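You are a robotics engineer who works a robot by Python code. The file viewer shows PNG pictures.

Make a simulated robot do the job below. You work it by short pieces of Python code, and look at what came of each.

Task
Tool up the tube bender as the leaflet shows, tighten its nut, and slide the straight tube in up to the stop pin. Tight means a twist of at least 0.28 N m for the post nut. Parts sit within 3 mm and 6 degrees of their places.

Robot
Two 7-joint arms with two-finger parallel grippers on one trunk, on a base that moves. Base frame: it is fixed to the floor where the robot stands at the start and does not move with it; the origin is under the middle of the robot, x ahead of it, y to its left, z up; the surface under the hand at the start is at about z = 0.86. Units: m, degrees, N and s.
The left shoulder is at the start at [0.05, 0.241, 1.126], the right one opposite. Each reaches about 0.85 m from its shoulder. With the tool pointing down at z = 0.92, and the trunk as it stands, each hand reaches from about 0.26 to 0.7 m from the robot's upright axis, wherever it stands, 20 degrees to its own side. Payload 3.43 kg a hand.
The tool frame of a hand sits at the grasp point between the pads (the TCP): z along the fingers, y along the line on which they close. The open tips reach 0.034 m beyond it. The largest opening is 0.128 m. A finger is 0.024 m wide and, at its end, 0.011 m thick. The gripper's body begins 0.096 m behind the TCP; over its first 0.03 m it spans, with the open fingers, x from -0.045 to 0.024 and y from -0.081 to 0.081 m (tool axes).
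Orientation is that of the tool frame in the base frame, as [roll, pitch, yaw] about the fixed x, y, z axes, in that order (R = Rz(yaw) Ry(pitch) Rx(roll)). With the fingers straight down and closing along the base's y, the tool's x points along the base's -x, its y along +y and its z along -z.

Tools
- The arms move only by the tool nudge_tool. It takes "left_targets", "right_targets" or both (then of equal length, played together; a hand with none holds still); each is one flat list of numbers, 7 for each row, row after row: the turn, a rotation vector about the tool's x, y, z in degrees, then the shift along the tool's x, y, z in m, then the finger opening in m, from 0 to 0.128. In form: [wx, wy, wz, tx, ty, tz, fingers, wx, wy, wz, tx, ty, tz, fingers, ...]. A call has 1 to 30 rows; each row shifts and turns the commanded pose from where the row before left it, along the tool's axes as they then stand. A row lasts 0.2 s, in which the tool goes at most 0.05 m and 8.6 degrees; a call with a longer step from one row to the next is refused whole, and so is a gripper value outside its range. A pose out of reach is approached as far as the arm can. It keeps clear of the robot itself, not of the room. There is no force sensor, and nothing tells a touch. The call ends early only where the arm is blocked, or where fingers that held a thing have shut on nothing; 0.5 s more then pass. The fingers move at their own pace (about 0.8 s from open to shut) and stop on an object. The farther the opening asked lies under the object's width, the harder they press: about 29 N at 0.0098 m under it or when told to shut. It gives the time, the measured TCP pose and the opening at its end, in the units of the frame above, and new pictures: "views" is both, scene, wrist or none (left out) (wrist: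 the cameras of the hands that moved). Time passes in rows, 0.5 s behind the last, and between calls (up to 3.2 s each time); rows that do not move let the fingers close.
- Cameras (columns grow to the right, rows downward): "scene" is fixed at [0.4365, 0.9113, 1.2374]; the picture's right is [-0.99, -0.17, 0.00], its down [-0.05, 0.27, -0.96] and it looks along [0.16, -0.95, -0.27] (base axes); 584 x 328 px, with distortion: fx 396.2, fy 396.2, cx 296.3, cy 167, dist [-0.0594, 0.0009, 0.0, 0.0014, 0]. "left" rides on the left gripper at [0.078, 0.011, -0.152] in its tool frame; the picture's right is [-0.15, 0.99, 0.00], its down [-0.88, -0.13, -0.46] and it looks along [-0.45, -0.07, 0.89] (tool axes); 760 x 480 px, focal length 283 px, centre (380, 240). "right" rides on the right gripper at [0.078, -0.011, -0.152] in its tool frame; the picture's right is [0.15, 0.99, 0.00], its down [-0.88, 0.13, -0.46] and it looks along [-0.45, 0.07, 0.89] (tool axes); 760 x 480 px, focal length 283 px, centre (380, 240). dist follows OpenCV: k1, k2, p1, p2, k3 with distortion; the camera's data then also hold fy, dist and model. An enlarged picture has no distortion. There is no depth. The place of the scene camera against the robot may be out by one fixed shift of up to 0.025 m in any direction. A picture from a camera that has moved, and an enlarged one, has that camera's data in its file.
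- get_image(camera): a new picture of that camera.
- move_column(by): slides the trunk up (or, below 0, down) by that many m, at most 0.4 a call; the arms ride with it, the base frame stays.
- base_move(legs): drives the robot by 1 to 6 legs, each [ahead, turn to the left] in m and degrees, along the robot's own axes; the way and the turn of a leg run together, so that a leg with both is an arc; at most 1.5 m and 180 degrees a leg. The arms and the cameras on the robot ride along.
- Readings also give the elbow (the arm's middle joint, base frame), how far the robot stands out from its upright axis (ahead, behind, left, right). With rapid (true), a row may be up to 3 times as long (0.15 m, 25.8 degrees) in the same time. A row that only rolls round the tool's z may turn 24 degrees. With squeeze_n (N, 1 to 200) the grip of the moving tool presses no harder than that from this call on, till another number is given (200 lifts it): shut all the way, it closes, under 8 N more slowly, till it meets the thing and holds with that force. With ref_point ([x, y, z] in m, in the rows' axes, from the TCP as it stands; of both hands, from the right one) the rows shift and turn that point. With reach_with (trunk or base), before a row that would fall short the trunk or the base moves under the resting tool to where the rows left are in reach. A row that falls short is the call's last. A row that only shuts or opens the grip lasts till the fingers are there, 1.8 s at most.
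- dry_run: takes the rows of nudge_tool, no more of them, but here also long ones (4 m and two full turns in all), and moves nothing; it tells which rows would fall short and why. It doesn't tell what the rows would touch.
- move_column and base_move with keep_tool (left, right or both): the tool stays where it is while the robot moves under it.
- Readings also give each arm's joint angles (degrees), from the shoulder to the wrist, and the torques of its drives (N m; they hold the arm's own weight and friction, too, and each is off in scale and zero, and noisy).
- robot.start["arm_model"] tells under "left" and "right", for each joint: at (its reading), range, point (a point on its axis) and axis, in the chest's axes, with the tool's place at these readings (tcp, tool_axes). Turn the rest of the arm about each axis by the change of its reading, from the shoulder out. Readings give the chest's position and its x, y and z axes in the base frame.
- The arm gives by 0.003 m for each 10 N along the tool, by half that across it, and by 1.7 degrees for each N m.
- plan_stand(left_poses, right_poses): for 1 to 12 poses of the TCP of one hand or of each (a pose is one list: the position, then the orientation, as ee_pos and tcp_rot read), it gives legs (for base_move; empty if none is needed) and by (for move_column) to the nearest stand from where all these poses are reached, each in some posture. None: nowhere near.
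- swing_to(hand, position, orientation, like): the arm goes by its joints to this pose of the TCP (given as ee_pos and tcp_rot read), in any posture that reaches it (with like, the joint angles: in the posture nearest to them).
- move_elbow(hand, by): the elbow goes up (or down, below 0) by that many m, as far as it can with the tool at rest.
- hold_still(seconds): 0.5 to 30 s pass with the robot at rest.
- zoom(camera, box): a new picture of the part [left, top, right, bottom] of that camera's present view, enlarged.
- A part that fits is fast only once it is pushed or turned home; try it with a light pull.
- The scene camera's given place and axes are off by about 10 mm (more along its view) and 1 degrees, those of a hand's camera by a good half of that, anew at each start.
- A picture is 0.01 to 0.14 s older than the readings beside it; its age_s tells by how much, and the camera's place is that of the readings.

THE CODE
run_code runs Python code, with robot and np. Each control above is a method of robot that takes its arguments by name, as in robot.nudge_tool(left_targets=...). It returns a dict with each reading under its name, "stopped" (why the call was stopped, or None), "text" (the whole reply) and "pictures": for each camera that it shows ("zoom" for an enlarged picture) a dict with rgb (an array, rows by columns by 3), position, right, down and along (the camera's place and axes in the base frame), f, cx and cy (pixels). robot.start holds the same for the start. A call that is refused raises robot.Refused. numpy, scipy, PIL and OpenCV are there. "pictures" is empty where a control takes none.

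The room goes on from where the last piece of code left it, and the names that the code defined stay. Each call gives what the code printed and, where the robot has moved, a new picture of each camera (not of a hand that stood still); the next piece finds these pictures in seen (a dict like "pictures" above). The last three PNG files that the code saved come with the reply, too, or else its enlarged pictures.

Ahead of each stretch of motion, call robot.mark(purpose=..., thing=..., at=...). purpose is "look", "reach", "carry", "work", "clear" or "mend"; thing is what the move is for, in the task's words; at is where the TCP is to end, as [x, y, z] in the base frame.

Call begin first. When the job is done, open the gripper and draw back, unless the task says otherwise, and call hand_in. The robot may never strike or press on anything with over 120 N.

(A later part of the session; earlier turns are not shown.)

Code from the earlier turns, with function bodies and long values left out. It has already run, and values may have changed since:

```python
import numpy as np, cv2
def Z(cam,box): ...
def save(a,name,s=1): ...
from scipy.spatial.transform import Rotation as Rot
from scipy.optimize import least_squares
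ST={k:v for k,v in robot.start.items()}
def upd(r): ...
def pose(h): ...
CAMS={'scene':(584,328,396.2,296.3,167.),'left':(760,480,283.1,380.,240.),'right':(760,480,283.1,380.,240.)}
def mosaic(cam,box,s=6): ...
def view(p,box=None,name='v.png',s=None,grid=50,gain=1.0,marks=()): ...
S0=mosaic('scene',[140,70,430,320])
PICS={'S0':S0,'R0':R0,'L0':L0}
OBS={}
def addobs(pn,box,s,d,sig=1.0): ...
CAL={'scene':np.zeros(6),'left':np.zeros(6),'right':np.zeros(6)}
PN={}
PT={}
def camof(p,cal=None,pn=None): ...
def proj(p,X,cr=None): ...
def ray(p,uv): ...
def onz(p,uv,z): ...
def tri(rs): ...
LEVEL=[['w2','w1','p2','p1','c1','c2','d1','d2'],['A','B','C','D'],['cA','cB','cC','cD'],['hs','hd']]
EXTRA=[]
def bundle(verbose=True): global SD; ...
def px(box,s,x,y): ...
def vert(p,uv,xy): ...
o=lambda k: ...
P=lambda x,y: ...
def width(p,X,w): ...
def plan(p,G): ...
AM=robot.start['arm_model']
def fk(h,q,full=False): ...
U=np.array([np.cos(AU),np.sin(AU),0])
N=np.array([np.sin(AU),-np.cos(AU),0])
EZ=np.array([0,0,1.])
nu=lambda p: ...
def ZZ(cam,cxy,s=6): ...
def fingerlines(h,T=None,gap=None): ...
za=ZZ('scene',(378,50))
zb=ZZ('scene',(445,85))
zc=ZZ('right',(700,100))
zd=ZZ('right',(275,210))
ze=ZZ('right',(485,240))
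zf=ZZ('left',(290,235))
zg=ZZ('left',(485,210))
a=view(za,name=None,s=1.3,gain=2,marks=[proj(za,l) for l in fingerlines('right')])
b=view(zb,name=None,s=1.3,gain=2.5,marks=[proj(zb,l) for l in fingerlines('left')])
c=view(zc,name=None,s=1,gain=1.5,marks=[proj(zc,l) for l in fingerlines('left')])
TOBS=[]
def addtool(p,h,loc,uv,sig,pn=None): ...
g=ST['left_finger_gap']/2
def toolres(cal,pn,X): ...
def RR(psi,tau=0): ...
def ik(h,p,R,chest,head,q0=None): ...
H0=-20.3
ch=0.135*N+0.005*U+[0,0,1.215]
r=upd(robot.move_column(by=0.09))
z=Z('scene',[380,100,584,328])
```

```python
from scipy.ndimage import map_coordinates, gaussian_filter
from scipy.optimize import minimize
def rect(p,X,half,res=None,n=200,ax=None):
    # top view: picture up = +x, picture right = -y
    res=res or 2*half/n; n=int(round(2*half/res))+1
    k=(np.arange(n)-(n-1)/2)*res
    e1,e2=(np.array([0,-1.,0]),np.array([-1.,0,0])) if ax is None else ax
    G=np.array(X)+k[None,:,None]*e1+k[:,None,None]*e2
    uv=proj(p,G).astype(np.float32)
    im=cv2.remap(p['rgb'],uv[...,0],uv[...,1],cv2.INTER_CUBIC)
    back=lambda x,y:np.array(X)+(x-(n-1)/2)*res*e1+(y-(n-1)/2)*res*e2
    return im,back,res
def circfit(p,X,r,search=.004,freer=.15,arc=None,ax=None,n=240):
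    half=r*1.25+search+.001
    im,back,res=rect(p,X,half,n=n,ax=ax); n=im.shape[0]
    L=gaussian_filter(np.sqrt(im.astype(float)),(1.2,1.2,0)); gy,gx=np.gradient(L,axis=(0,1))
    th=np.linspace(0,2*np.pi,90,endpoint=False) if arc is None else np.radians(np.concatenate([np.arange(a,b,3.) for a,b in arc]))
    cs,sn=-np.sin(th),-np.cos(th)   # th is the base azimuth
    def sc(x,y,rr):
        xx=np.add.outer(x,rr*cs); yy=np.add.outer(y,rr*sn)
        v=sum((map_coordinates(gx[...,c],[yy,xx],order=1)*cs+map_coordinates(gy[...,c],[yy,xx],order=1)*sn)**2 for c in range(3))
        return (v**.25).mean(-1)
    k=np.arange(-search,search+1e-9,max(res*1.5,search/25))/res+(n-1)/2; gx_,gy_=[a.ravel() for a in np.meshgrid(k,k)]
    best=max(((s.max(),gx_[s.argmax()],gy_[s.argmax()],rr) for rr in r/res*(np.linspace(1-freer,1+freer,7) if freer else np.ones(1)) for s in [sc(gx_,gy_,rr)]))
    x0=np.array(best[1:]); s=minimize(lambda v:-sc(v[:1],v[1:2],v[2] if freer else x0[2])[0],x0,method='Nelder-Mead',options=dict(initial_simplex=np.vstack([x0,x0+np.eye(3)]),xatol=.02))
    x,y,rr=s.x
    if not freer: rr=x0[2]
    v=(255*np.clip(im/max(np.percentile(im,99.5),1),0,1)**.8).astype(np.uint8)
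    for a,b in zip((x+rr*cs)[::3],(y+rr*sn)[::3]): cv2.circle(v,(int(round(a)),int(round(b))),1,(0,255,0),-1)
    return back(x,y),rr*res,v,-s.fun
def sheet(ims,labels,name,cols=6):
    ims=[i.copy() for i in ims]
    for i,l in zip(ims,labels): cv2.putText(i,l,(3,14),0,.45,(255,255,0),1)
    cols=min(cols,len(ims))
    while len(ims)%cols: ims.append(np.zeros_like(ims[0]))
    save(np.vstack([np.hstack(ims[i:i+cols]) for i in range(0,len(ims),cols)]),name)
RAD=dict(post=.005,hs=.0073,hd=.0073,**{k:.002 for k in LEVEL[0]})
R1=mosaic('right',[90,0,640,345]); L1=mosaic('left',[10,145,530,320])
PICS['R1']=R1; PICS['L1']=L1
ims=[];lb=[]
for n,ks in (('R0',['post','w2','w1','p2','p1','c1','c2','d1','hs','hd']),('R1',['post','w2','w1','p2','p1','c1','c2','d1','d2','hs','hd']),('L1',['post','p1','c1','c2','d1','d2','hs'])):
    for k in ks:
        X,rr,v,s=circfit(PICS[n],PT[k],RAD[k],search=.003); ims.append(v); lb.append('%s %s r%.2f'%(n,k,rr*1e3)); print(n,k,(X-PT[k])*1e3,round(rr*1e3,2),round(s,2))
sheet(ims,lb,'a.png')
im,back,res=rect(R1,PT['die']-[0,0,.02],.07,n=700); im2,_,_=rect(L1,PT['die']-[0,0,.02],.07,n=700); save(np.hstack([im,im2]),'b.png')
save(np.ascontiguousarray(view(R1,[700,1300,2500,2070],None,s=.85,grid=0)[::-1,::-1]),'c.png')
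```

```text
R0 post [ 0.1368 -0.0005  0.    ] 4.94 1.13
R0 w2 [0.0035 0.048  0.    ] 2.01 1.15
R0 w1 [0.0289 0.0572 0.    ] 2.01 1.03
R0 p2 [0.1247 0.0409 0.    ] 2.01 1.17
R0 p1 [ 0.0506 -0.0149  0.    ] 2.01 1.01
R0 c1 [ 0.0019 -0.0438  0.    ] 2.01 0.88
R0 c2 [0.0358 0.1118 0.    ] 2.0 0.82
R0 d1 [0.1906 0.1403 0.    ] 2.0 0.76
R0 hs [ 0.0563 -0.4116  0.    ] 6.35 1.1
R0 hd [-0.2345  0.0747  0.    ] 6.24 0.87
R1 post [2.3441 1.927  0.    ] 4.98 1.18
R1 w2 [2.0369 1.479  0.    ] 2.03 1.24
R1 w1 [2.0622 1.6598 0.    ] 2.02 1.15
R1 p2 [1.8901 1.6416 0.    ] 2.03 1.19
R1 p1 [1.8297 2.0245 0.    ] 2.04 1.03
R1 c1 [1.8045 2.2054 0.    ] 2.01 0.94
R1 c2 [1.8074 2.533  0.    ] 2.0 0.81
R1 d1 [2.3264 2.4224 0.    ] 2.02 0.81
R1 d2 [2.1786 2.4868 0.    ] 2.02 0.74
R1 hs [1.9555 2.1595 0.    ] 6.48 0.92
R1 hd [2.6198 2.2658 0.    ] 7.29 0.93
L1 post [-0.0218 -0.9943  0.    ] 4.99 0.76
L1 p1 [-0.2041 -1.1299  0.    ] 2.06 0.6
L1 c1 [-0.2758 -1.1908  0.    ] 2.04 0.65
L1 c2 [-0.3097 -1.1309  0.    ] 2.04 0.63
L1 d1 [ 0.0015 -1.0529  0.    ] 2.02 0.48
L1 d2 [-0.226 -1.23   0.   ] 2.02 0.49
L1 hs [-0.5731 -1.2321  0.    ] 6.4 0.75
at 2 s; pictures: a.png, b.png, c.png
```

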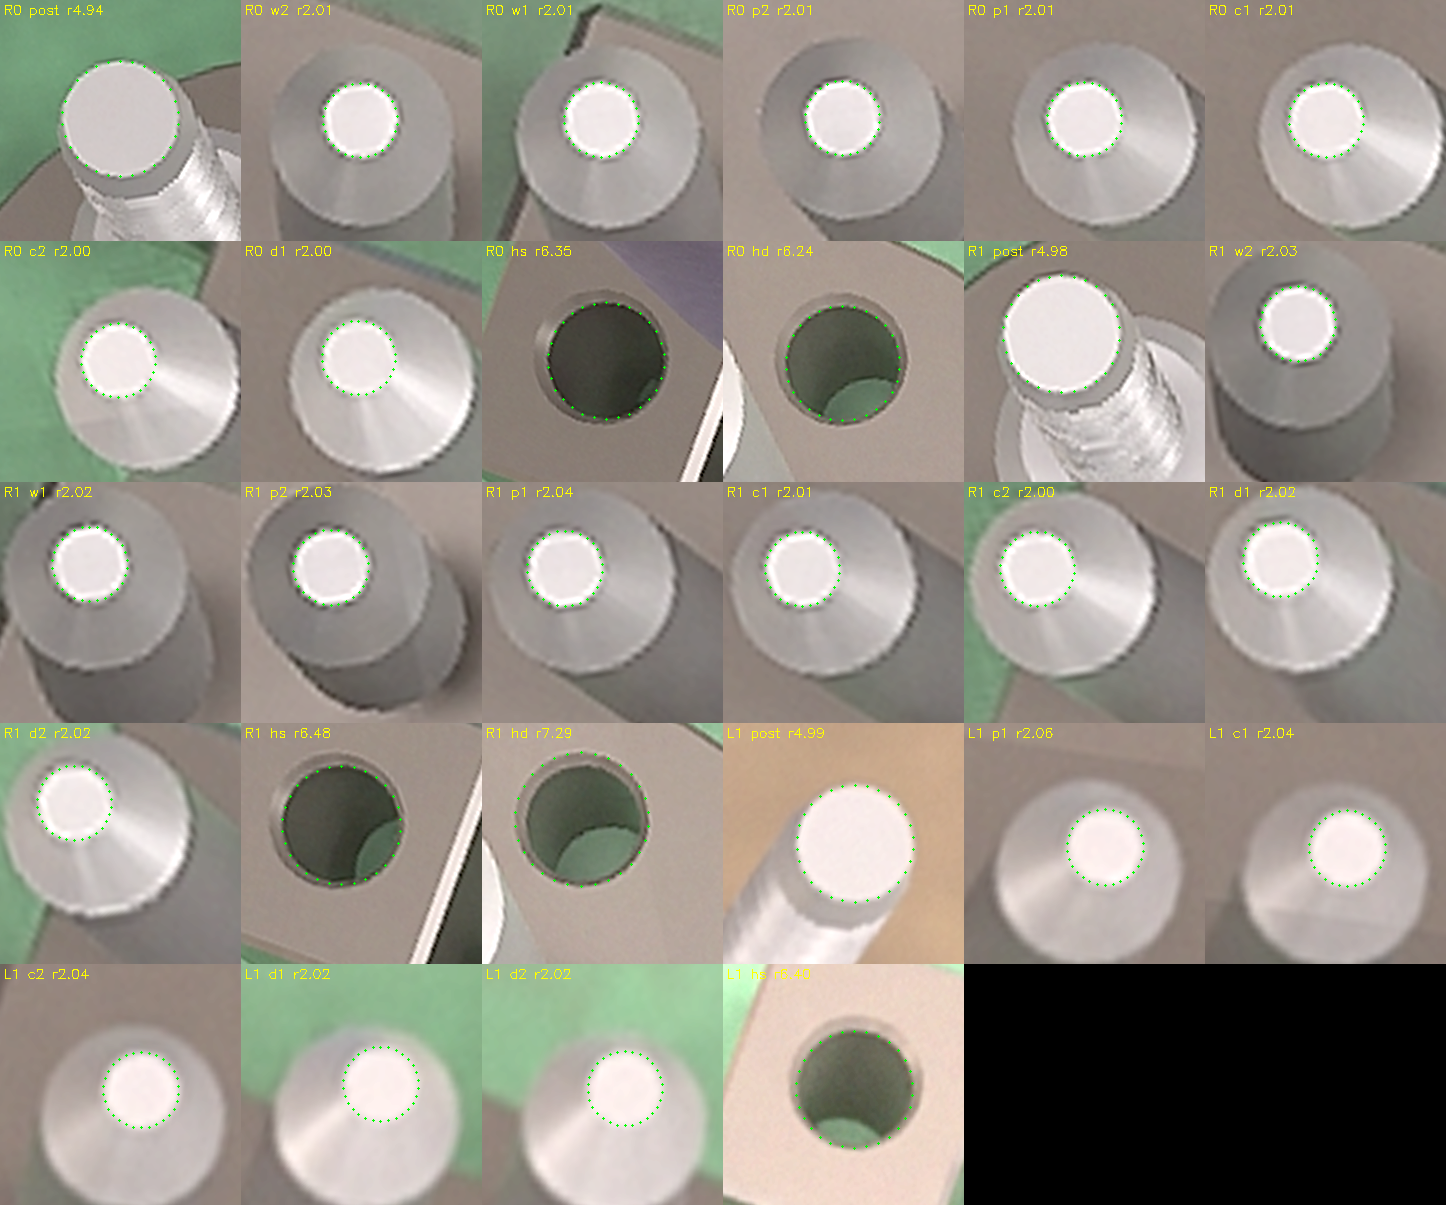

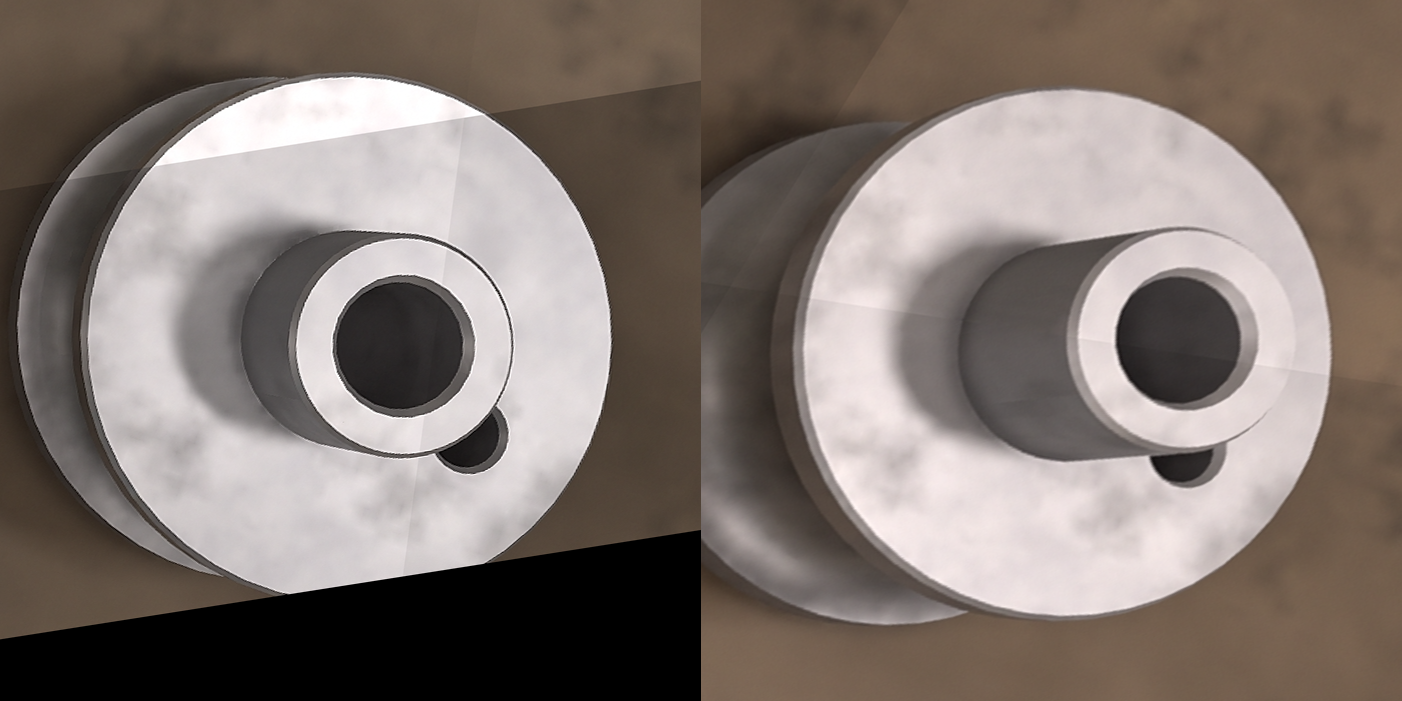

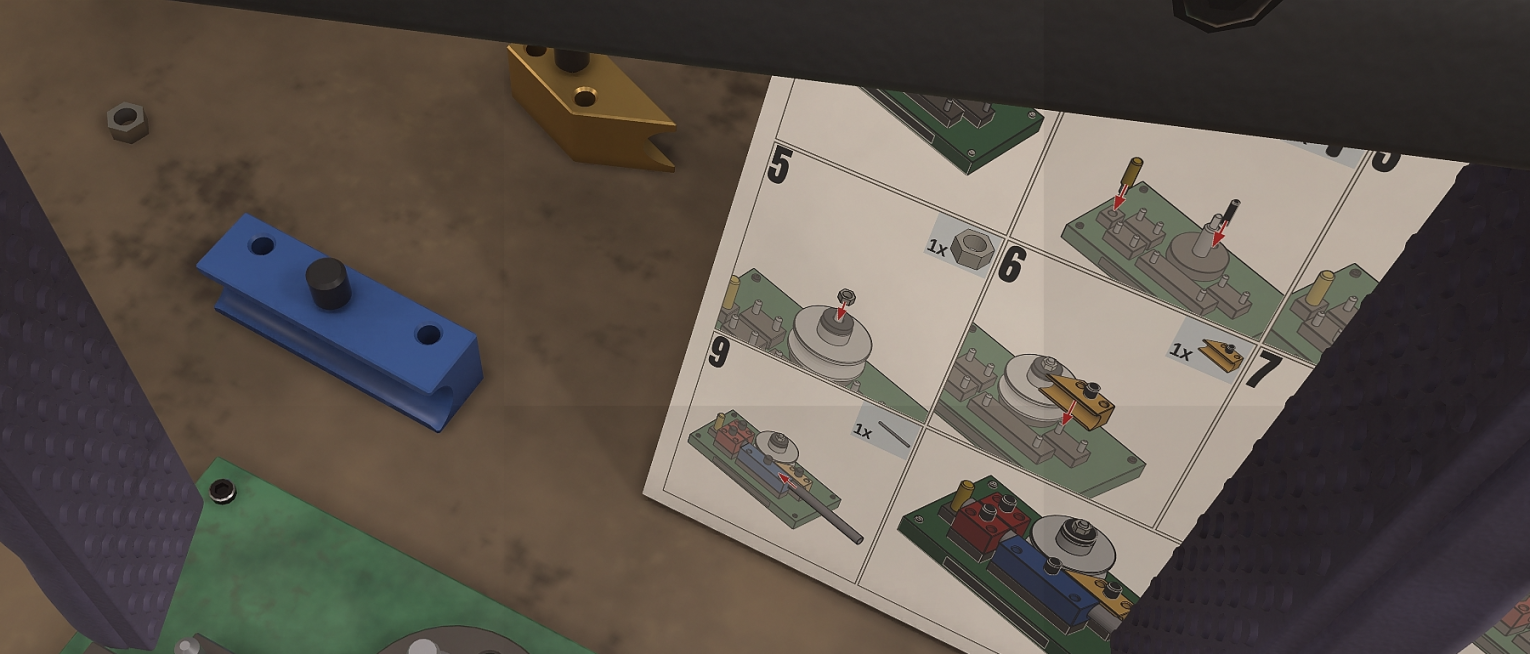

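```python
import inspect
def autoobs(n,ks,search=.004,name='fit.png',sig=.8,thr=.4):
    p=PICS[n]; ims=[];lb=[]
    for k in ks:
        if 'have' in p and not fetch(p,PT[k],RAD[k]+search+.002): continue
        X,rr,v,s=circfit(p,PT[k],RAD[k],search=search,freer=.04)
        ok=s>thr and abs(rr/RAD[k]-1)<.08
        ims.append(v); lb.append('%s r%.2f s%.2f %s'%(k,rr*1e3,s,'' if ok else 'REJ'))
        if ok: OBS[(n,k)]=(proj(p,X),sig)
    if name and ims: sheet(ims,lb,name)
    return ims,lb
autoobs('R1',['post']+LEVEL[0],name=None); autoobs('L1',['post','p1','c1','c2','d1','d2'],name=None)
autoobs('R0',['post','w2','w1','p2','p1','c1','c2','d1'],name=None); autoobs('L0',['p1','c1','c2','d1','d2'],name=None)
RAD.update(die=.0136,bk=.007,r1k=.007,r2k=.007,wk=.007,nut=.0063,wash=.0205,bh1=.007,bh2=.007)
PT['nut']=onz(S0,OBS[('S0','nut')][0],.873)
I=[];Lb=[]
for n,ks in (('R1',['die','bk','r1k','nut','wash','hd','bh1','bh2']),('L1',['die']),('R0',['die','bk','r1k'])):
    a,b=autoobs(n,ks,search=.006,name=None,sig=1.2); I+=a; Lb+=b
sheet(I,Lb,'a.png')
PSIG=np.array([.0005]*3+[.0022]*3)
def bundle(verbose=True,last=6):
    for n,p in PICS.items(): p['name']=n
    cnt={}
    for (_,k) in OBS: cnt[k]=cnt.get(k,0)+1
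    names=sorted(k for k in cnt if cnt[k]>=2); idx={k:i for i,k in enumerate(names)}
    per={n:[(idx[k],o[0],o[1]) for (a,k),o in OBS.items() if a==n and k in idx] for n in PICS}
    per={n:(np.array([a for a,_,_ in v]),np.array([b for _,b,_ in v]),np.array([c for _,_,c in v])) for n,v in per.items() if v}
    hp=[n for n,p in PICS.items() if p['cam']!='scene' and n in per]
    X0=[PT[k] if k in PT else tri([ray(PICS[a],OBS[(a,j)][0]) for (a,j) in OBS if j==k]) for k in names]
    x0=np.concatenate([CAL['scene'],CAL['left'],CAL['right']]+[PN.get(n,np.zeros(6)) for n in hp]+X0)
    def un(x):
        return {'scene':x[:6],'left':x[6:12],'right':x[12:18]},{n:x[18+6*i:24+6*i] for i,n in enumerate(hp)},x[18+6*len(hp):].reshape(-1,3)
    def res(x):
        cal,pn,X=un(x); r=[]
        for n,(i,uv,sg) in per.items():
            p=PICS[n]; r.append(((proj(p,X[i],camof(p,cal,pn.get(n)))-uv)/sg[:,None]).ravel())
        r.append(cal['scene']/np.array([.015,.015,.025,.017,.017,.017]))
        for h in('left','right'): r.append(cal[h]/np.array([.004,.004,.006,.008,.008,.008]))
        for n in hp: r.append(pn[n]/PSIG)
        for g in LEVEL:
            z=np.array([X[idx[k],2] for k in g if k in idx])
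            if len(z)>1: r.append((z-z.mean())/.0002)
        for fn in EXTRA: r.append(fn(cal,pn,{k:X[i] for k,i in idx.items()}))
        return np.concatenate(r)
    s=least_squares(res,x0,x_scale=.001,loss='soft_l1',f_scale=2.,max_nfev=25)
    cal,pn,X=un(s.x); CAL.update(cal); PN.update(pn); PT.update({k:X[i] for k,i in idx.items()})
    sd=np.sqrt(np.diag(np.linalg.inv(s.jac.T@s.jac)))
    global SD; SD={k:un(sd)[2][i] for k,i in idx.items()}
    if verbose:
        for h in cal: print(h,np.round(cal[h][:3]*1e3,2),np.round(np.degrees(cal[h][3:]),2),'sd',np.round(un(sd)[0][h][:3]*1e3,2))
        for n,(i,uv,sg) in list(per.items())[-last:]:
            e=np.linalg.norm(proj(PICS[n],X[i])-uv,axis=1); print(n,len(i),'rms %.2f'%np.sqrt((e**2).mean()),'worst',names[i[e.argmax()]],'%.1f'%e.max(), *((np.round(pn[n][:3]*1e3,2),np.round(np.degrees(pn[n][3:]),2)) if n in pn else ''))
    return names
bundle()
for k in ('post','hs','hd','nut','die','wash'): print(k,PT[k],SD[k]*1e3)
r=upd(robot.base_move(legs=[[0.03,-20.3],[0.104,0]])); print(r['text'])
```

```text
scene [ 5.44 11.32 11.45] [-0.47  0.26  0.62] sd [1.93 1.1  2.58]
left [-3.69  2.95 -7.2 ] [ 0.33 -0.11  0.23] sd [0.65 0.67 0.68]
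right [ 0.16 -0.97  6.26] [ 0.13 -0.11 -0.68] sd [0.57 0.57 0.55]
S0 27 rms 0.56 worst cB 1.5
R0 26 rms 0.91 worst r1k 3.4 [0.32 0.78 0.53] [-0.07 -0.06  0.04]
L0 11 rms 0.43 worst A 1.0 [ 0.06 -0.17  0.1 ] [-0.02  0.05  0.  ]
R1 16 rms 4.42 worst r1k 17.5 [-0.43 -1.2  -0.88] [ 0.03  0.07 -0.03]
L1 7 rms 0.15 worst d2 0.2 [0.03 0.34 0.11] [ 0.07 -0.01  0.03]
post [ 0.5018 -0.0971  0.9916] [0.7077 0.6366 0.8206]
hs [0.4966 0.0483 0.9112] [0.8374 0.7466 0.9642]
hd [ 0.5304 -0.1077  0.9113] [0.9038 0.7637 0.9815]
nut [0.8251 0.1562 0.8722] [1.7118 1.3898 1.3205]
die [ 0.2831 -0.4981  0.9195] [1.0938 1.5563 1.4337]
wash [0.4639 0.2493 0.8707] [1.0021 1.0943 1.1334]
time_s: 4.5
left_ee_pos: [0.4308, -0.055, 1.2593]
left_tcp_rot: [-179.9, 0.1, 159.5]
left_finger_gap: 0.1279
left_joint angles: [117.4, 26.1, -64.1, 106.8, -51.8, 115.1, -84.4]
left_joint torques: [9.81, -0.35, 4.05, -3.46, -0.1, 0.15, -0.06]
left_elbow: [0.5323, 0.1927, 1.3556]
right_ee_pos: [0.4321, -0.3593, 1.316]
right_tcp_rot: [179.9, 0.1, 159.2]
right_finger_gap: 0.1279
right_joint angles: [137.6, 34.2, -95.5, 82.3, -51.8, 115.2, -124.9]
right_joint torques: [10.01, -1.47, 4.41, -2.73, 0.0, -0.03, -0.01]
right_elbow: [0.2059, -0.4991, 1.4126]
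trunk travel left (down, up): [-0.387, 0.014]
robot x, y, heading: [0.1275, -0.0426, -20.5]
stands out: [0.444, 0.28, 0.427, 0.465]
chest position: [0.1253, -0.041, 1.2163]
chest axes: [[0.9362, -0.3515, 0.0005], [0.3515, 0.9362, 0.0], [-0.0005, 0.0002, 1.0]]
at 4 s; pictures: scene, right, left, a.png
```

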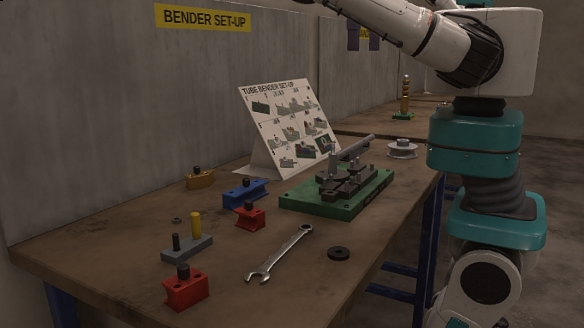

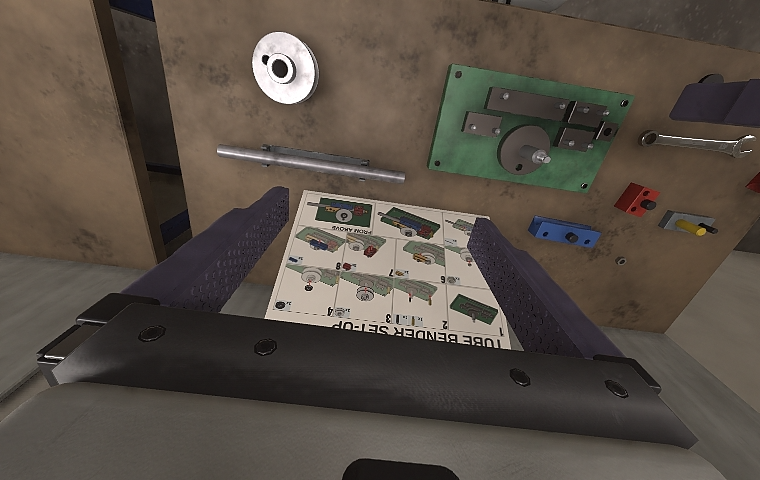

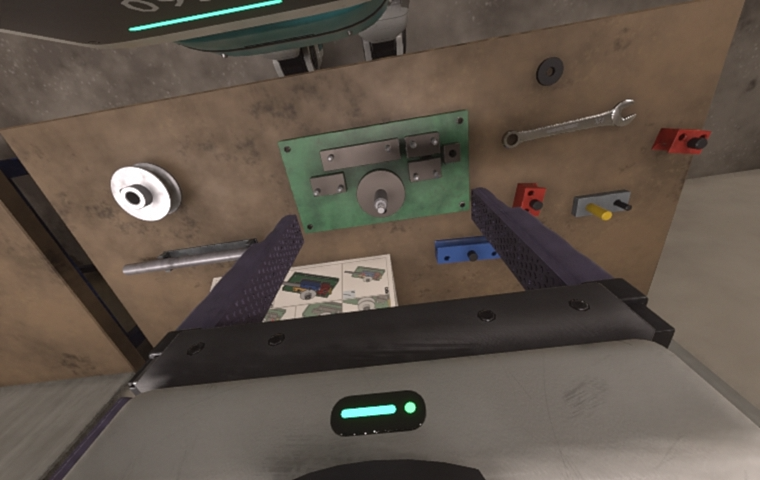

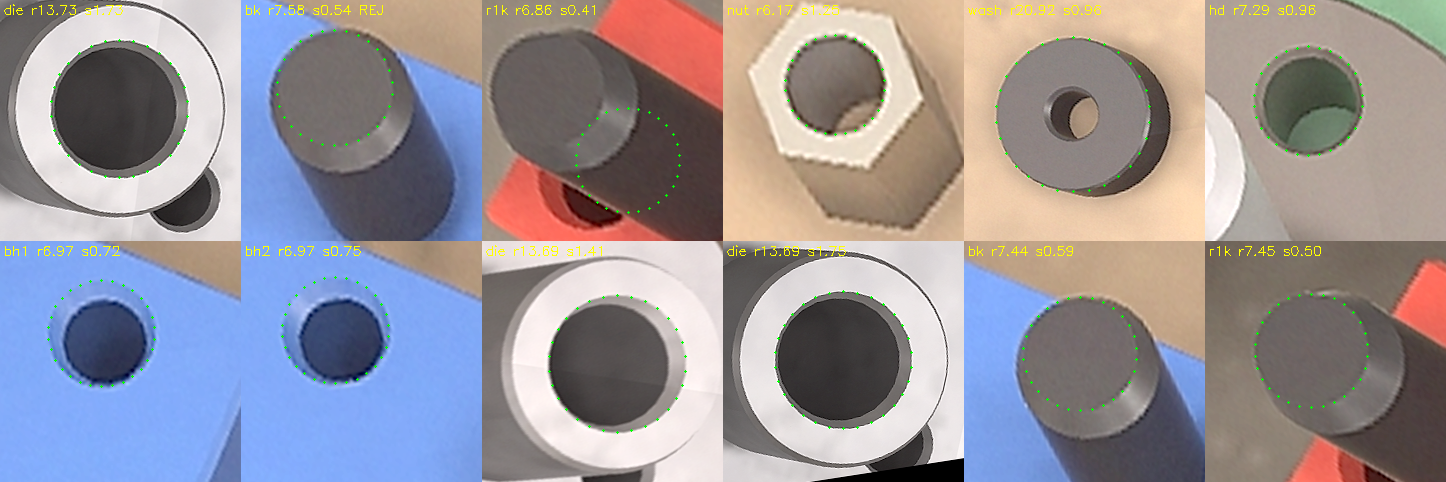

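```python
del OBS[('R1','r1k')]
RAD.update(bk=.0075,r1k=.0075,r2k=.0075,wk=.0075,nut=.0062,die=.0137,wash=.021,yp=.007,bp=.0045,r1h1=.007,r1h2=.007,r2h1=.007,r2h2=.007,wh1=.007,wh2=.007)
def snap(cam,n):
    W,H,f,cx,cy=CAMS[cam]; z=robot.get_image(camera=cam); upd(z); z=z['pictures'][cam]
    for q in PICS.values():
        if q['cam']==cam and 'have' in q: q['live']=False
    p={k:z[k] for k in('position','right','down','along')}
    p.update(cam=cam,name=n,f=f*6,cx=cx*6,cy=cy*6,low=z['rgb'],live=True,have=np.zeros((H*6,W*6),bool))
    p['rgb']=cv2.warpAffine(z['rgb'],np.array([[6.,0,0],[0,6,0]]),(W*6,H*6),flags=cv2.INTER_LINEAR)
    if cam!='scene': p['tcp']=pose(cam); p['gap']=ST[cam+'_finger_gap']
    PICS[n]=p
    old=[q for q in PICS.values() if 'have' in q and q['rgb'] is not None][:-14]
    for q in old: q['rgb']=None; q['have']=None
    return p
def fetchbox(p,l,t,r_,b):
    W,H=CAMS[p['cam']][:2]
    l,t,r_,b=int(max(l,24)),int(max(t,24)),int(min(r_,W*6-24)),int(min(b,H*6-24))
    if r_<=l or b<=t: return
    if p['have'][t:b,l:r_].all() or not p['live']: return
    nx=int(np.ceil((r_-l)/(W*.92))); ny=int(np.ceil((b-t)/(H*.92)))
    for j in range(ny):
        for i in range(nx):
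            a0,a1,b0,b1=[int(v) for v in(l+(r_-l)*i/nx,l+(r_-l)*(i+1)/nx,t+(b-t)*j/ny,t+(b-t)*(j+1)/ny)]
            if p['have'][b0:b1,a0:a1].all(): continue
            c=np.array([(a0+a1)/12,(b0+b1)/12])
            if p['cam']=='scene':
                v=(c-[296.3,167])/396.2; c=v*(1-.0594*(v@v))*396.2+[296.3,167]
            z=ZZ(p['cam'],c); k=p['f']/z['f']
            ox,oy=p['cx']-k*z['cx'],p['cy']-k*z['cy']; x0,y0=max(int(ox)+3,0),max(int(oy)+3,0)
            x1,y1=min(int(ox+k*z['rgb'].shape[1])-3,W*6),min(int(oy+k*z['rgb'].shape[0])-3,H*6)
            p['rgb'][y0:y1,x0:x1]=cv2.warpAffine(z['rgb'],np.array([[k,0,ox-x0],[0,k,oy-y0]]),(x1-x0,y1-y0),flags=cv2.INTER_CUBIC); p['have'][y0:y1,x0:x1]=True
def fetch(p,X,half):
    c,R=camof(p)
    if (np.array(X)-c)@R[:,2]<.03: return False
    uv=proj(p,np.array(X)+half*np.array([[1,1,0],[1,-1,0],[-1,1,0],[-1,-1,0],[0,0,1],[0,0,-1]])); m=proj(p,X)
    if not(30<m[0]<p['rgb'].shape[1]-30 and 30<m[1]<p['rgb'].shape[0]-30): return False
    if 'have' in p: fetchbox(p,*uv.min(0),*uv.max(0))
    return True
def look(p,X,half,name=None,size=700,marks=(),gain=1.2,grid=50,asp=1.0):
    m=proj(p,X); c,R=camof(p); h=half*p['f']/((np.array(X)-c)@R[:,2]); box=[int(max(m[0]-h*asp,0)),int(max(m[1]-h,0))]; box+=[box[0]+int(2*h*asp),box[1]+int(2*h)]
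    if 'have' in p: fetchbox(p,*box)
    s=size/int(2*h); im=view(p,box,None,s=s,grid=grid,gain=gain,marks=[proj(p,q) for q in marks])
    out=np.zeros((size,int(size*asp),3),np.uint8); im=im[:size,:out.shape[1]]; out[:im.shape[0],:im.shape[1]]=im
    p['last']=(box,s)
    if name: save(out,name)
    return out
def circ(X,r,n=40): 
    a=np.linspace(0,2*np.pi,n); return np.array(X)+r*np.stack([np.cos(a),np.sin(a),0*a],1)
R2=snap('right','R2'); L2=snap('left','L2')
FIX=['post']+LEVEL[0]
I=[];Lb=[]
for n in('R2','L2'):
    a,b=autoobs(n,FIX,search=.006,name=None); I+=a; Lb+=b
sheet(I,Lb,'a.png')
bundle()
fetchbox(R2,260*6,185*6,515*6,352*6)
e2=-(np.array([.81-.6597,0,1.1229-.865])); e2=e2[0]*N+e2[2]*EZ; e2/=np.linalg.norm(e2)
im,_,_=rect(R2,.735*N-.125*U+[0,0,.995],.225,n=1500,ax=(-U,e2)); save(im[220:1280],'b.png')
a=look(L2,[.745,.278,.9],.06); b=look(R2,[.745,.278,.9],.06); save(np.hstack([a,b]),'c.png')
```

```text
scene [ 3.94 11.88  8.05] [-0.51  0.28  0.58] sd [1.75 1.07 2.37]
left [-4.05  3.53 -8.05] [ 0.45 -0.03  0.23] sd [0.6  0.6  0.64]
right [ 0.52 -0.85  5.8 ] [ 0.19 -0.21 -0.71] sd [0.5  0.53 0.52]
R0 26 rms 0.49 worst cB 1.0 [ 0.35 -0.14  0.43] [ 0.   -0.13  0.05]
L0 11 rms 0.47 worst A 1.0 [ 0.02 -0.4  -0.2 ] [-0.03  0.02 -0.01]
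R1 15 rms 0.39 worst die 0.7 [-0.12 -0.65 -0.93] [-0.08  0.03 -0.04]
L1 7 rms 0.16 worst die 0.3 [0.13 0.25 0.11] [ 0.02 -0.04 -0.01]
R2 9 rms 0.25 worst post 0.4 [-0.32  0.55 -0.13] [ 0.06  0.11 -0.01]
L2 9 rms 0.30 worst w2 0.4 [-0.06  0.35  0.61] [0.08 0.03 0.07]
at 4 s; pictures: a.png, b.png, c.png
```

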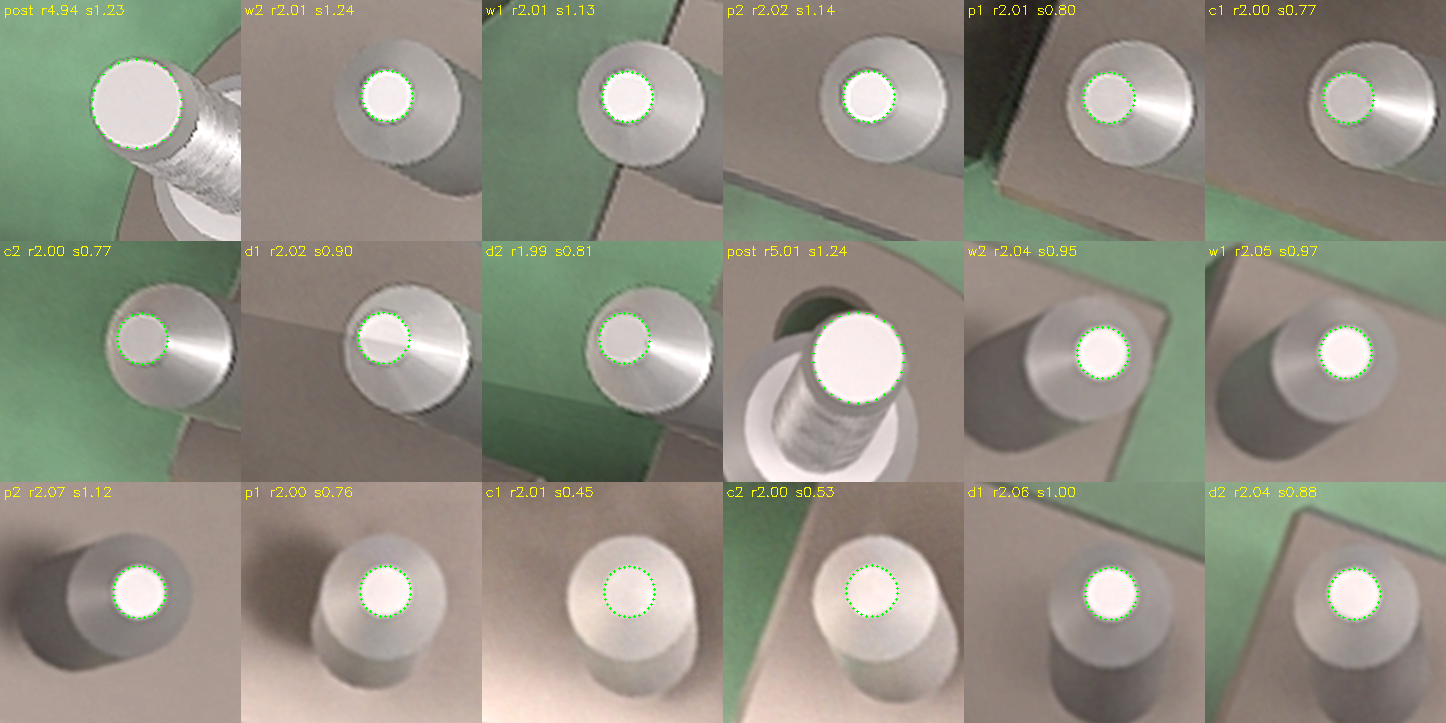

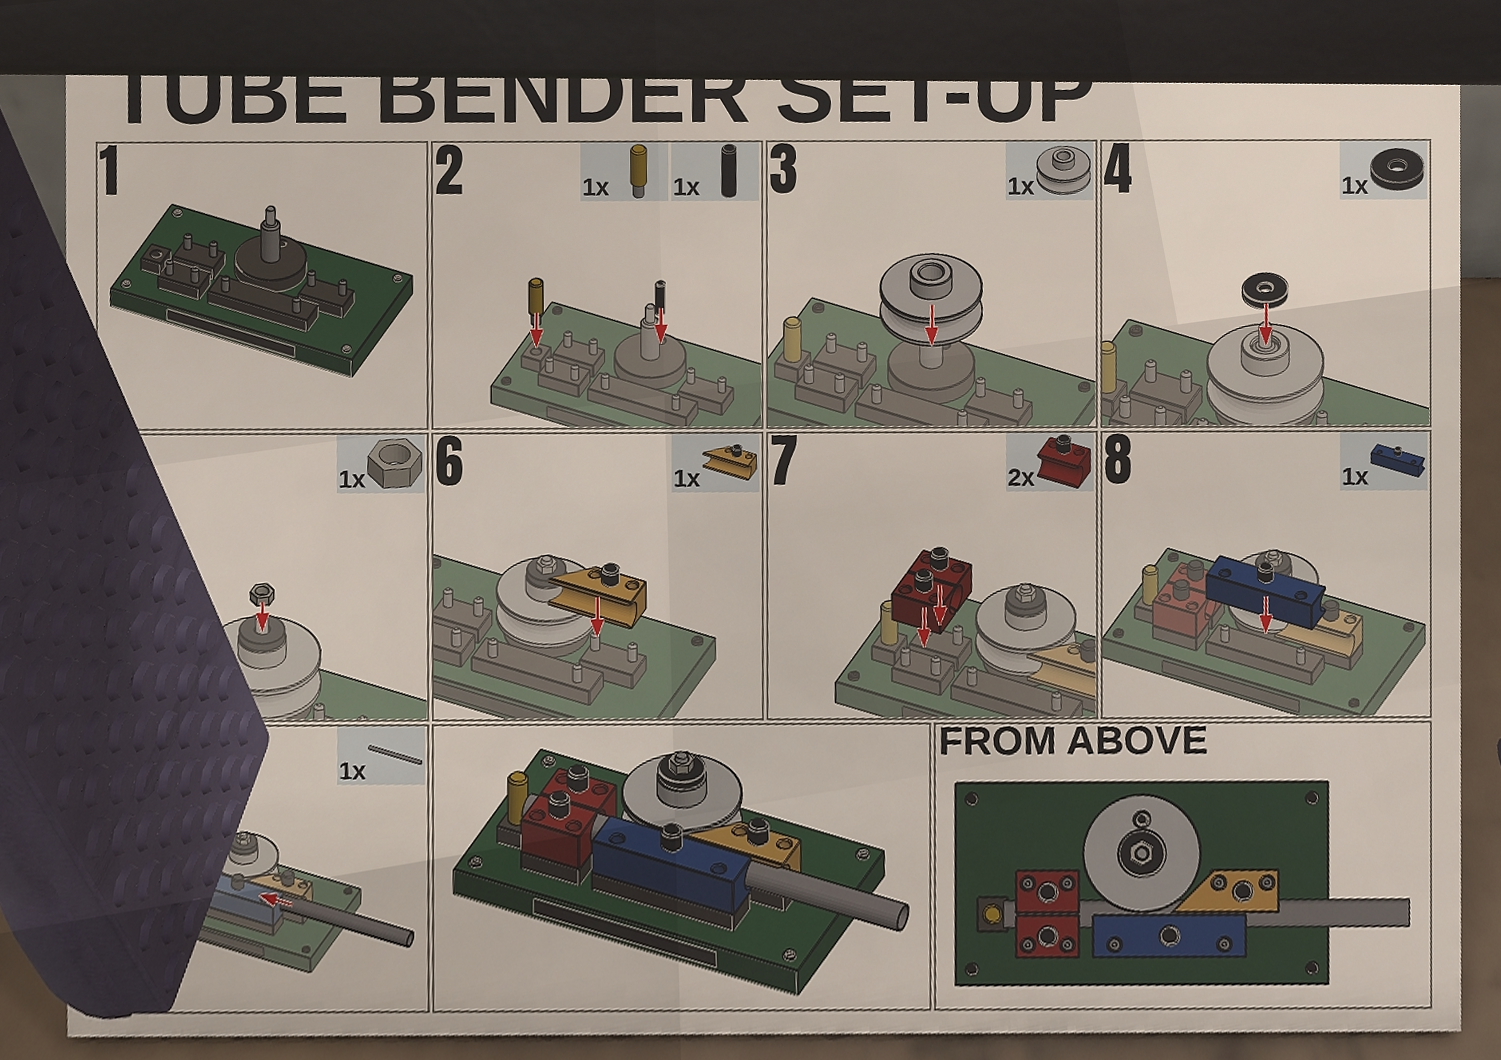

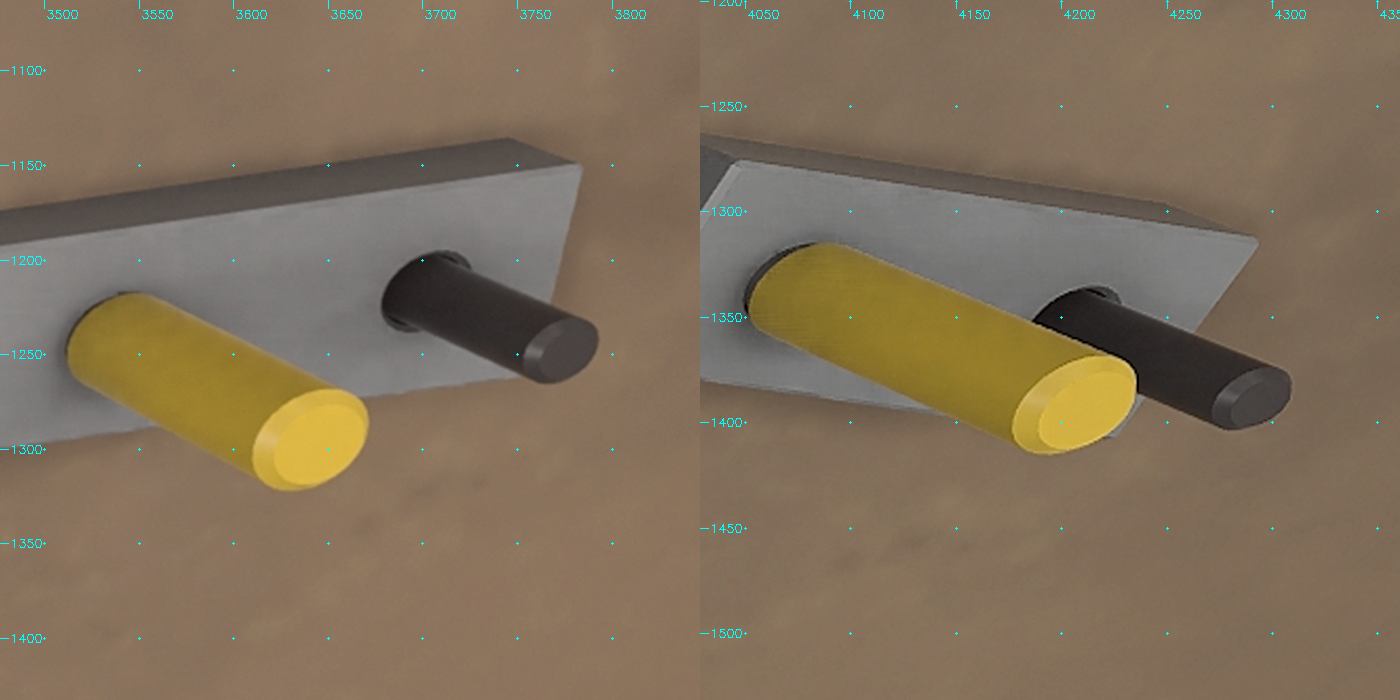

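```python
def lobs(p,d,sig=1.5,off=0):
    box,s=p['last']; addobs(p['name'],box,s,{k:(v[0]-off,v[1]) for k,v in d.items()},sig)
lobs(L2,dict(yp=(316,445),bp=(567,349))); lobs(R2,dict(yp=(1086,408),bp=(1258,401)),off=700)
for k,z in (('r2k',.921),('r2h1',.899),('r1h2',.899),('wk',.921),('wh1',.899),('wh2',.899)): PT[k]=onz(S0,OBS[('S0',k)][0],z)
bundle(False)
I=[];Lb=[]
for n,ks in (('R2',['yp','bp','die','bk','r2k','r2h1','nut','hd','hs','bh1','bh2']),('L2',['yp','bp','die','r1k','r2k','r2h1','r1h1','wash','hs','bk']),('R1',['wh1','bk'])):
    a,b=autoobs(n,ks,search=.003,name=None,sig=1.2); I+=a; Lb+=b
sheet(I,Lb,'a.png')
for k in bundle(): print(k,PT[k],np.round(SD[k]*1e3,1),nu(PT[k])-nu(PT['post']))
```

```text
scene [ 4.14 11.64  8.31] [-0.53  0.28  0.57] sd [1.63 1.05 2.27]
left [-3.91  3.72 -7.96] [ 0.5  -0.05  0.2 ] sd [0.52 0.58 0.6 ]
right [ 0.51 -0.95  5.72] [ 0.17 -0.21 -0.73] sd [0.46 0.51 0.51]
R0 26 rms 0.61 worst wash 1.3 [ 0.29 -0.21  0.29] [ 0.01 -0.13  0.06]
L0 11 rms 0.53 worst te 1.0 [-0.01 -0.43 -0.22] [-0.02  0.01 -0.02]
R1 17 rms 0.34 worst die 0.9 [-0.16 -0.6  -1.08] [-0.09  0.03 -0.03]
L1 7 rms 0.13 worst post 0.2 [0.14 0.12 0.03] [ 0.05 -0.05 -0.  ]
R2 19 rms 0.37 worst hs 1.1 [-0.42  0.56 -0.  ] [ 0.05  0.11 -0.02]
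L2 16 rms 0.74 worst hs 2.7 [0.15 0.58 0.87] [0.05 0.07 0.1 ]
A [ 0.3512 -0.2062  0.8935] [0.7 0.6 0.8] [-0.1041 -0.1542 -0.0967]
B [0.4572 0.0828 0.8934] [0.7 0.7 0.8] [-0.105   0.1537 -0.0969]
C [0.6017 0.0298 0.8934] [0.9 0.8 0.8] [ 0.0489  0.1541 -0.0969]
D [ 0.4955 -0.2593  0.8934] [0.8 0.7 0.8] [ 0.0497 -0.1539 -0.0968]
bh1 [ 0.6966 -0.0438  0.8975] [1.1 0.8 1. ] [ 0.1635  0.118  -0.0927]
bh2 [0.7348 0.0479 0.8976] [1.1 1.  1. ] [ 0.1674  0.2173 -0.0926]
bk [0.7086 0.0052 0.9193] [1.1 0.9 1. ] [ 0.1577  0.1681 -0.071 ]
bp [0.7553 0.3043 0.9094] [1.3 1.3 1. ] [ 0.0976  0.4649 -0.0808]
c1 [ 0.448  -0.0058  0.9318] [0.6 0.5 0.7] [-0.0829  0.0673 -0.0585]
c2 [0.4603 0.0278 0.9318] [0.6 0.6 0.7] [-0.083   0.1031 -0.0585]
cA [ 0.3325 -0.2146  0.8892] [0.7 0.6 0.8] [-0.1187 -0.1686 -0.101 ]
cB [0.4484 0.1016 0.8892] [0.7 0.7 0.8] [-0.1198  0.1682 -0.101 ]
cC [0.6202 0.0392 0.8893] [1.  0.8 0.9] [ 0.063   0.1693 -0.101 ]
d1 [ 0.5003 -0.025   0.9317] [0.7 0.5 0.7] [-0.0272  0.0675 -0.0585]
d2 [0.5126 0.0086 0.9317] [0.7 0.6 0.7] [-0.0273  0.1033 -0.0585]
die [ 0.2829 -0.5008  0.9174] [0.9 1.  1.2] [-0.0658 -0.4542 -0.0728]
hd [ 0.531  -0.1084  0.9096] [0.8 0.6 0.8] [ 0.0306 -0.0001 -0.0806]
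hs [0.4972 0.0481 0.9096] [0.7 0.6 0.8] [-0.0554  0.1349 -0.0806]
nut [0.8268 0.1561 0.8695] [1.4 1.2 1.1] [ 0.2162  0.3507 -0.1207]
p1 [ 0.4333 -0.0459  0.9318] [0.6 0.5 0.7] [-0.0827  0.0246 -0.0585]
p2 [ 0.3991 -0.1393  0.9317] [0.6 0.5 0.7] [-0.0824 -0.0748 -0.0585]
post [ 0.5023 -0.0977  0.9902] [0.6 0.5 0.7] [0. 0. 0.]
r1h1 [0.6692 0.411  0.8974] [1.2 1.4 1. ] [-0.0202  0.535  -0.0928]
r1k [0.6852 0.4216 0.9199] [1.2 1.5 1. ] [-0.0089  0.5505 -0.0704]
r2h1 [0.6416 0.152  0.8977] [1. 1. 1.] [ 0.0439  0.2825 -0.0925]
ring [0.5371 0.1588 0.8721] [0.9 1.  1. ] [-0.0564  0.2526 -0.1181]
te [ 0.5129 -0.329   0.8884] [1.1 1.  1.6] [ 0.0902 -0.2132 -0.1018]
w1 [ 0.4531 -0.1538  0.9317] [0.6 0.5 0.7] [-0.0267 -0.0697 -0.0585]
w2 [ 0.438  -0.1949  0.9317] [0.6 0.5 0.7] [-0.0266 -0.1134 -0.0585]
wash [0.4642 0.249  0.8686] [0.9 1.  1. ] [-0.1562  0.3119 -0.1216]
wh1 [ 0.8546 -0.091   0.8976] [1.5 1.1 1.2] [ 0.3281  0.1286 -0.0926]
yp [0.7367 0.2537 0.9297] [1.2 1.2 1. ] [ 0.0978  0.4109 -0.0606]
at 4 s; pictures: a.png
```

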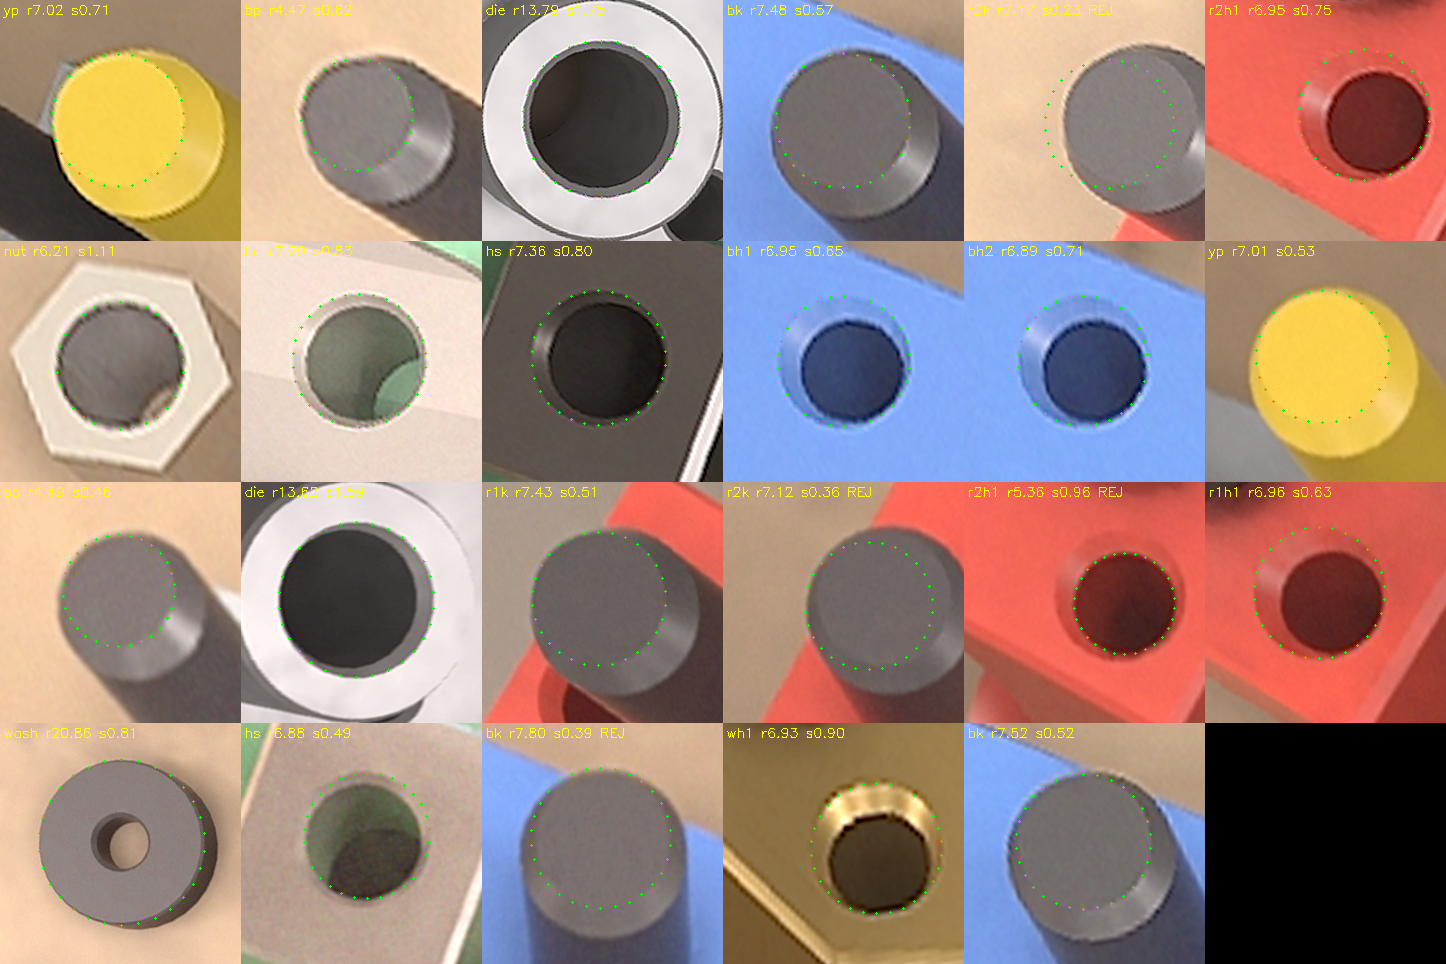

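```python
del OBS[('L2','hs')]
PT['r2k']=onz(S0,OBS[('S0','r2k')][0],.9194); PT['wk']=onz(S0,OBS[('S0','wk')][0],.9194); PT['wh2']=onz(S0,OBS[('S0','wh2')][0],.8976); PT['r1h2']=onz(S0,OBS[('S0','r1h2')][0],.8976)
def truepose(p):
    t,R=p['tcp']; pn=PN.get(p['name'],np.zeros(6)); return t+pn[:3],Rot.from_rotvec(pn[3:]).as_matrix()@R
def psitau(R,near):
    psi=np.degrees(np.arctan2(R[0,1],-R[1,1])); psi+=360*round((near-psi)/360)
    return psi,np.degrees(np.arctan2(-R[2,0],-R[2,2]))
EST={'left':truepose(L2),'right':truepose(R2)}; PSI={'left':159.5,'right':159.2}; GAP={'left':.128,'right':.128}
def show(h,T=None):
    p,R=T or EST[h]; a,b=psitau(R,PSI[h]); return '%s psi %.2f tau %.2f roll %.2f'%(p,a,b,np.degrees(np.arcsin(R[2,1])))
def plan_path(h,wps,v=.045,w=8.0,blend=.05,ramp=2.0,n=None,start=None):
    # wps: (pos, psi, tau[, extra rotation matrix]) ; returns poses, one per row
    p0,R0_=start or EST[h]; a,b=psitau(R0_,PSI[h])
    def vec(p,psi,tau,R=None):
        e=np.zeros(3) if R is None else np.degrees(Rot.from_matrix(RR(psi,tau).T@R).as_rotvec())
        return np.concatenate([p,[psi,tau],e])
    W=[vec(p0,a,b,R0_)]+[vec(*q) for q in wps]
    pts=[W[0]]
    def line(a,b): return [a+(b-a)*t for t in np.linspace(0,1,60)[1:]]
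    for i in range(1,len(W)-1):
        d0=np.linalg.norm((W[i]-W[i-1])[:3]); d1=np.linalg.norm((W[i+1]-W[i])[:3])
        A=W[i]+(W[i-1]-W[i])*min(.5,blend/max(d0,1e-6)); B=W[i]+(W[i+1]-W[i])*min(.5,blend/max(d1,1e-6))
        pts+=line(pts[-1],A); pts+=[(1-t)**2*A+2*t*(1-t)*W[i]+t*t*B for t in np.linspace(0,1,40)[1:]]
    pts+=line(pts[-1],W[-1]); pts=np.array(pts); d=np.diff(pts,axis=0)
    dt=np.maximum(np.linalg.norm(d[:,:3],axis=1)/v,np.linalg.norm(d[:,3:],axis=1)/w)+1e-9
    s=np.concatenate([[0],np.cumsum(dt)]); T=s[-1]
    nn=max(int(np.ceil(T+ramp)),2); nn=max(nn,n or 0)
    tt=np.linspace(0,nn,nn*20+1); vel=np.minimum(1,np.minimum(tt,nn-tt)/max(ramp,1e-6)); S=np.concatenate([[0],np.cumsum((vel[1:]+vel[:-1])/2)]); S=S[20::20]/S[-1]*T
    out=np.stack([np.interp(S,s,pts[:,k]) for k in range(8)],1)
    return [(o[:3],RR(o[3],o[4])@Rot.from_rotvec(np.radians(o[5:])).as_matrix(),o[3]) for o in out]
def torows(h,poses,gap=None):
    p,R=EST[h]; rows=[]
    g=GAP[h] if gap is None else gap
    g=list(g) if np.ndim(g) else [g]*len(poses)
    for (q,Q,_),gi in zip(poses,g):
        rows.append(list(np.degrees(Rot.from_matrix(R.T@Q).as_rotvec()))+list(R.T@(q-p))+[gi]); p,R=q,Q
    return [float(x) for r in rows for x in r]
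LOG=[]
def run(dry=True,**kw):
    args={}; hs=[h for h in('left','right') if h in kw]; spec={h:kw.pop(h) for h in hs}
    for h in hs: args[h+'_targets']=torows(h,*spec[h])
    if dry:
        t=robot.dry_run(**args)['text']
        if dry=='only' or not dryok(t): print('DRY',t); assert dry=='only'; return
    r=upd(robot.nudge_tool(**args,**kw)); LOG.append({k:v for k,v in r.items() if k!='pictures'})
    for h in hs:
        q,Q,ps=spec[h][0][-1]; EST[h]=(q,Q); PSI[h]=ps; GAP[h]=args[h+'_targets'][-1]
        p,R=pose(h)
        print(h,len(spec[h][0]),'rows; read',show(h,(p,R)),'| off mm',np.round((p-q)*1e3,1),'deg',np.round(np.degrees(Rot.from_matrix(R@Q.T).as_rotvec()),2),'gap',r[h+'_finger_gap'])
        print('   q',r[h+'_joint angles'],'tq',r[h+'_joint torques'],'chest z',r['chest position'][2],'t',r['time_s'])
    if r['stopped']: print('STOPPED',r['stopped']); raise RuntimeError(r['text'])
    return r
def go(h,wps,gap=None,v=.045,w=8.,blend=.05,ramp=2.,n=None,**kw): return run(**{h:(plan_path(h,wps,v,w,blend,ramp,n),gap)},**kw)
def grip(h,gap,**kw): return run(dry=False,**{h:([(*EST[h],PSI[h])],gap)},**kw)
at=lambda p,z:np.array([p[0],p[1],z])
yp=PT['yp']; PS=249.7
wps=[(at(yp,1.06),PS,0),(at(yp,yp[2]+.034+.012),PS,0)]
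go('left',wps,gap=.05,dry='only')
```

```text
DRY every row is in reach
at 4 s; pictures: scene
```

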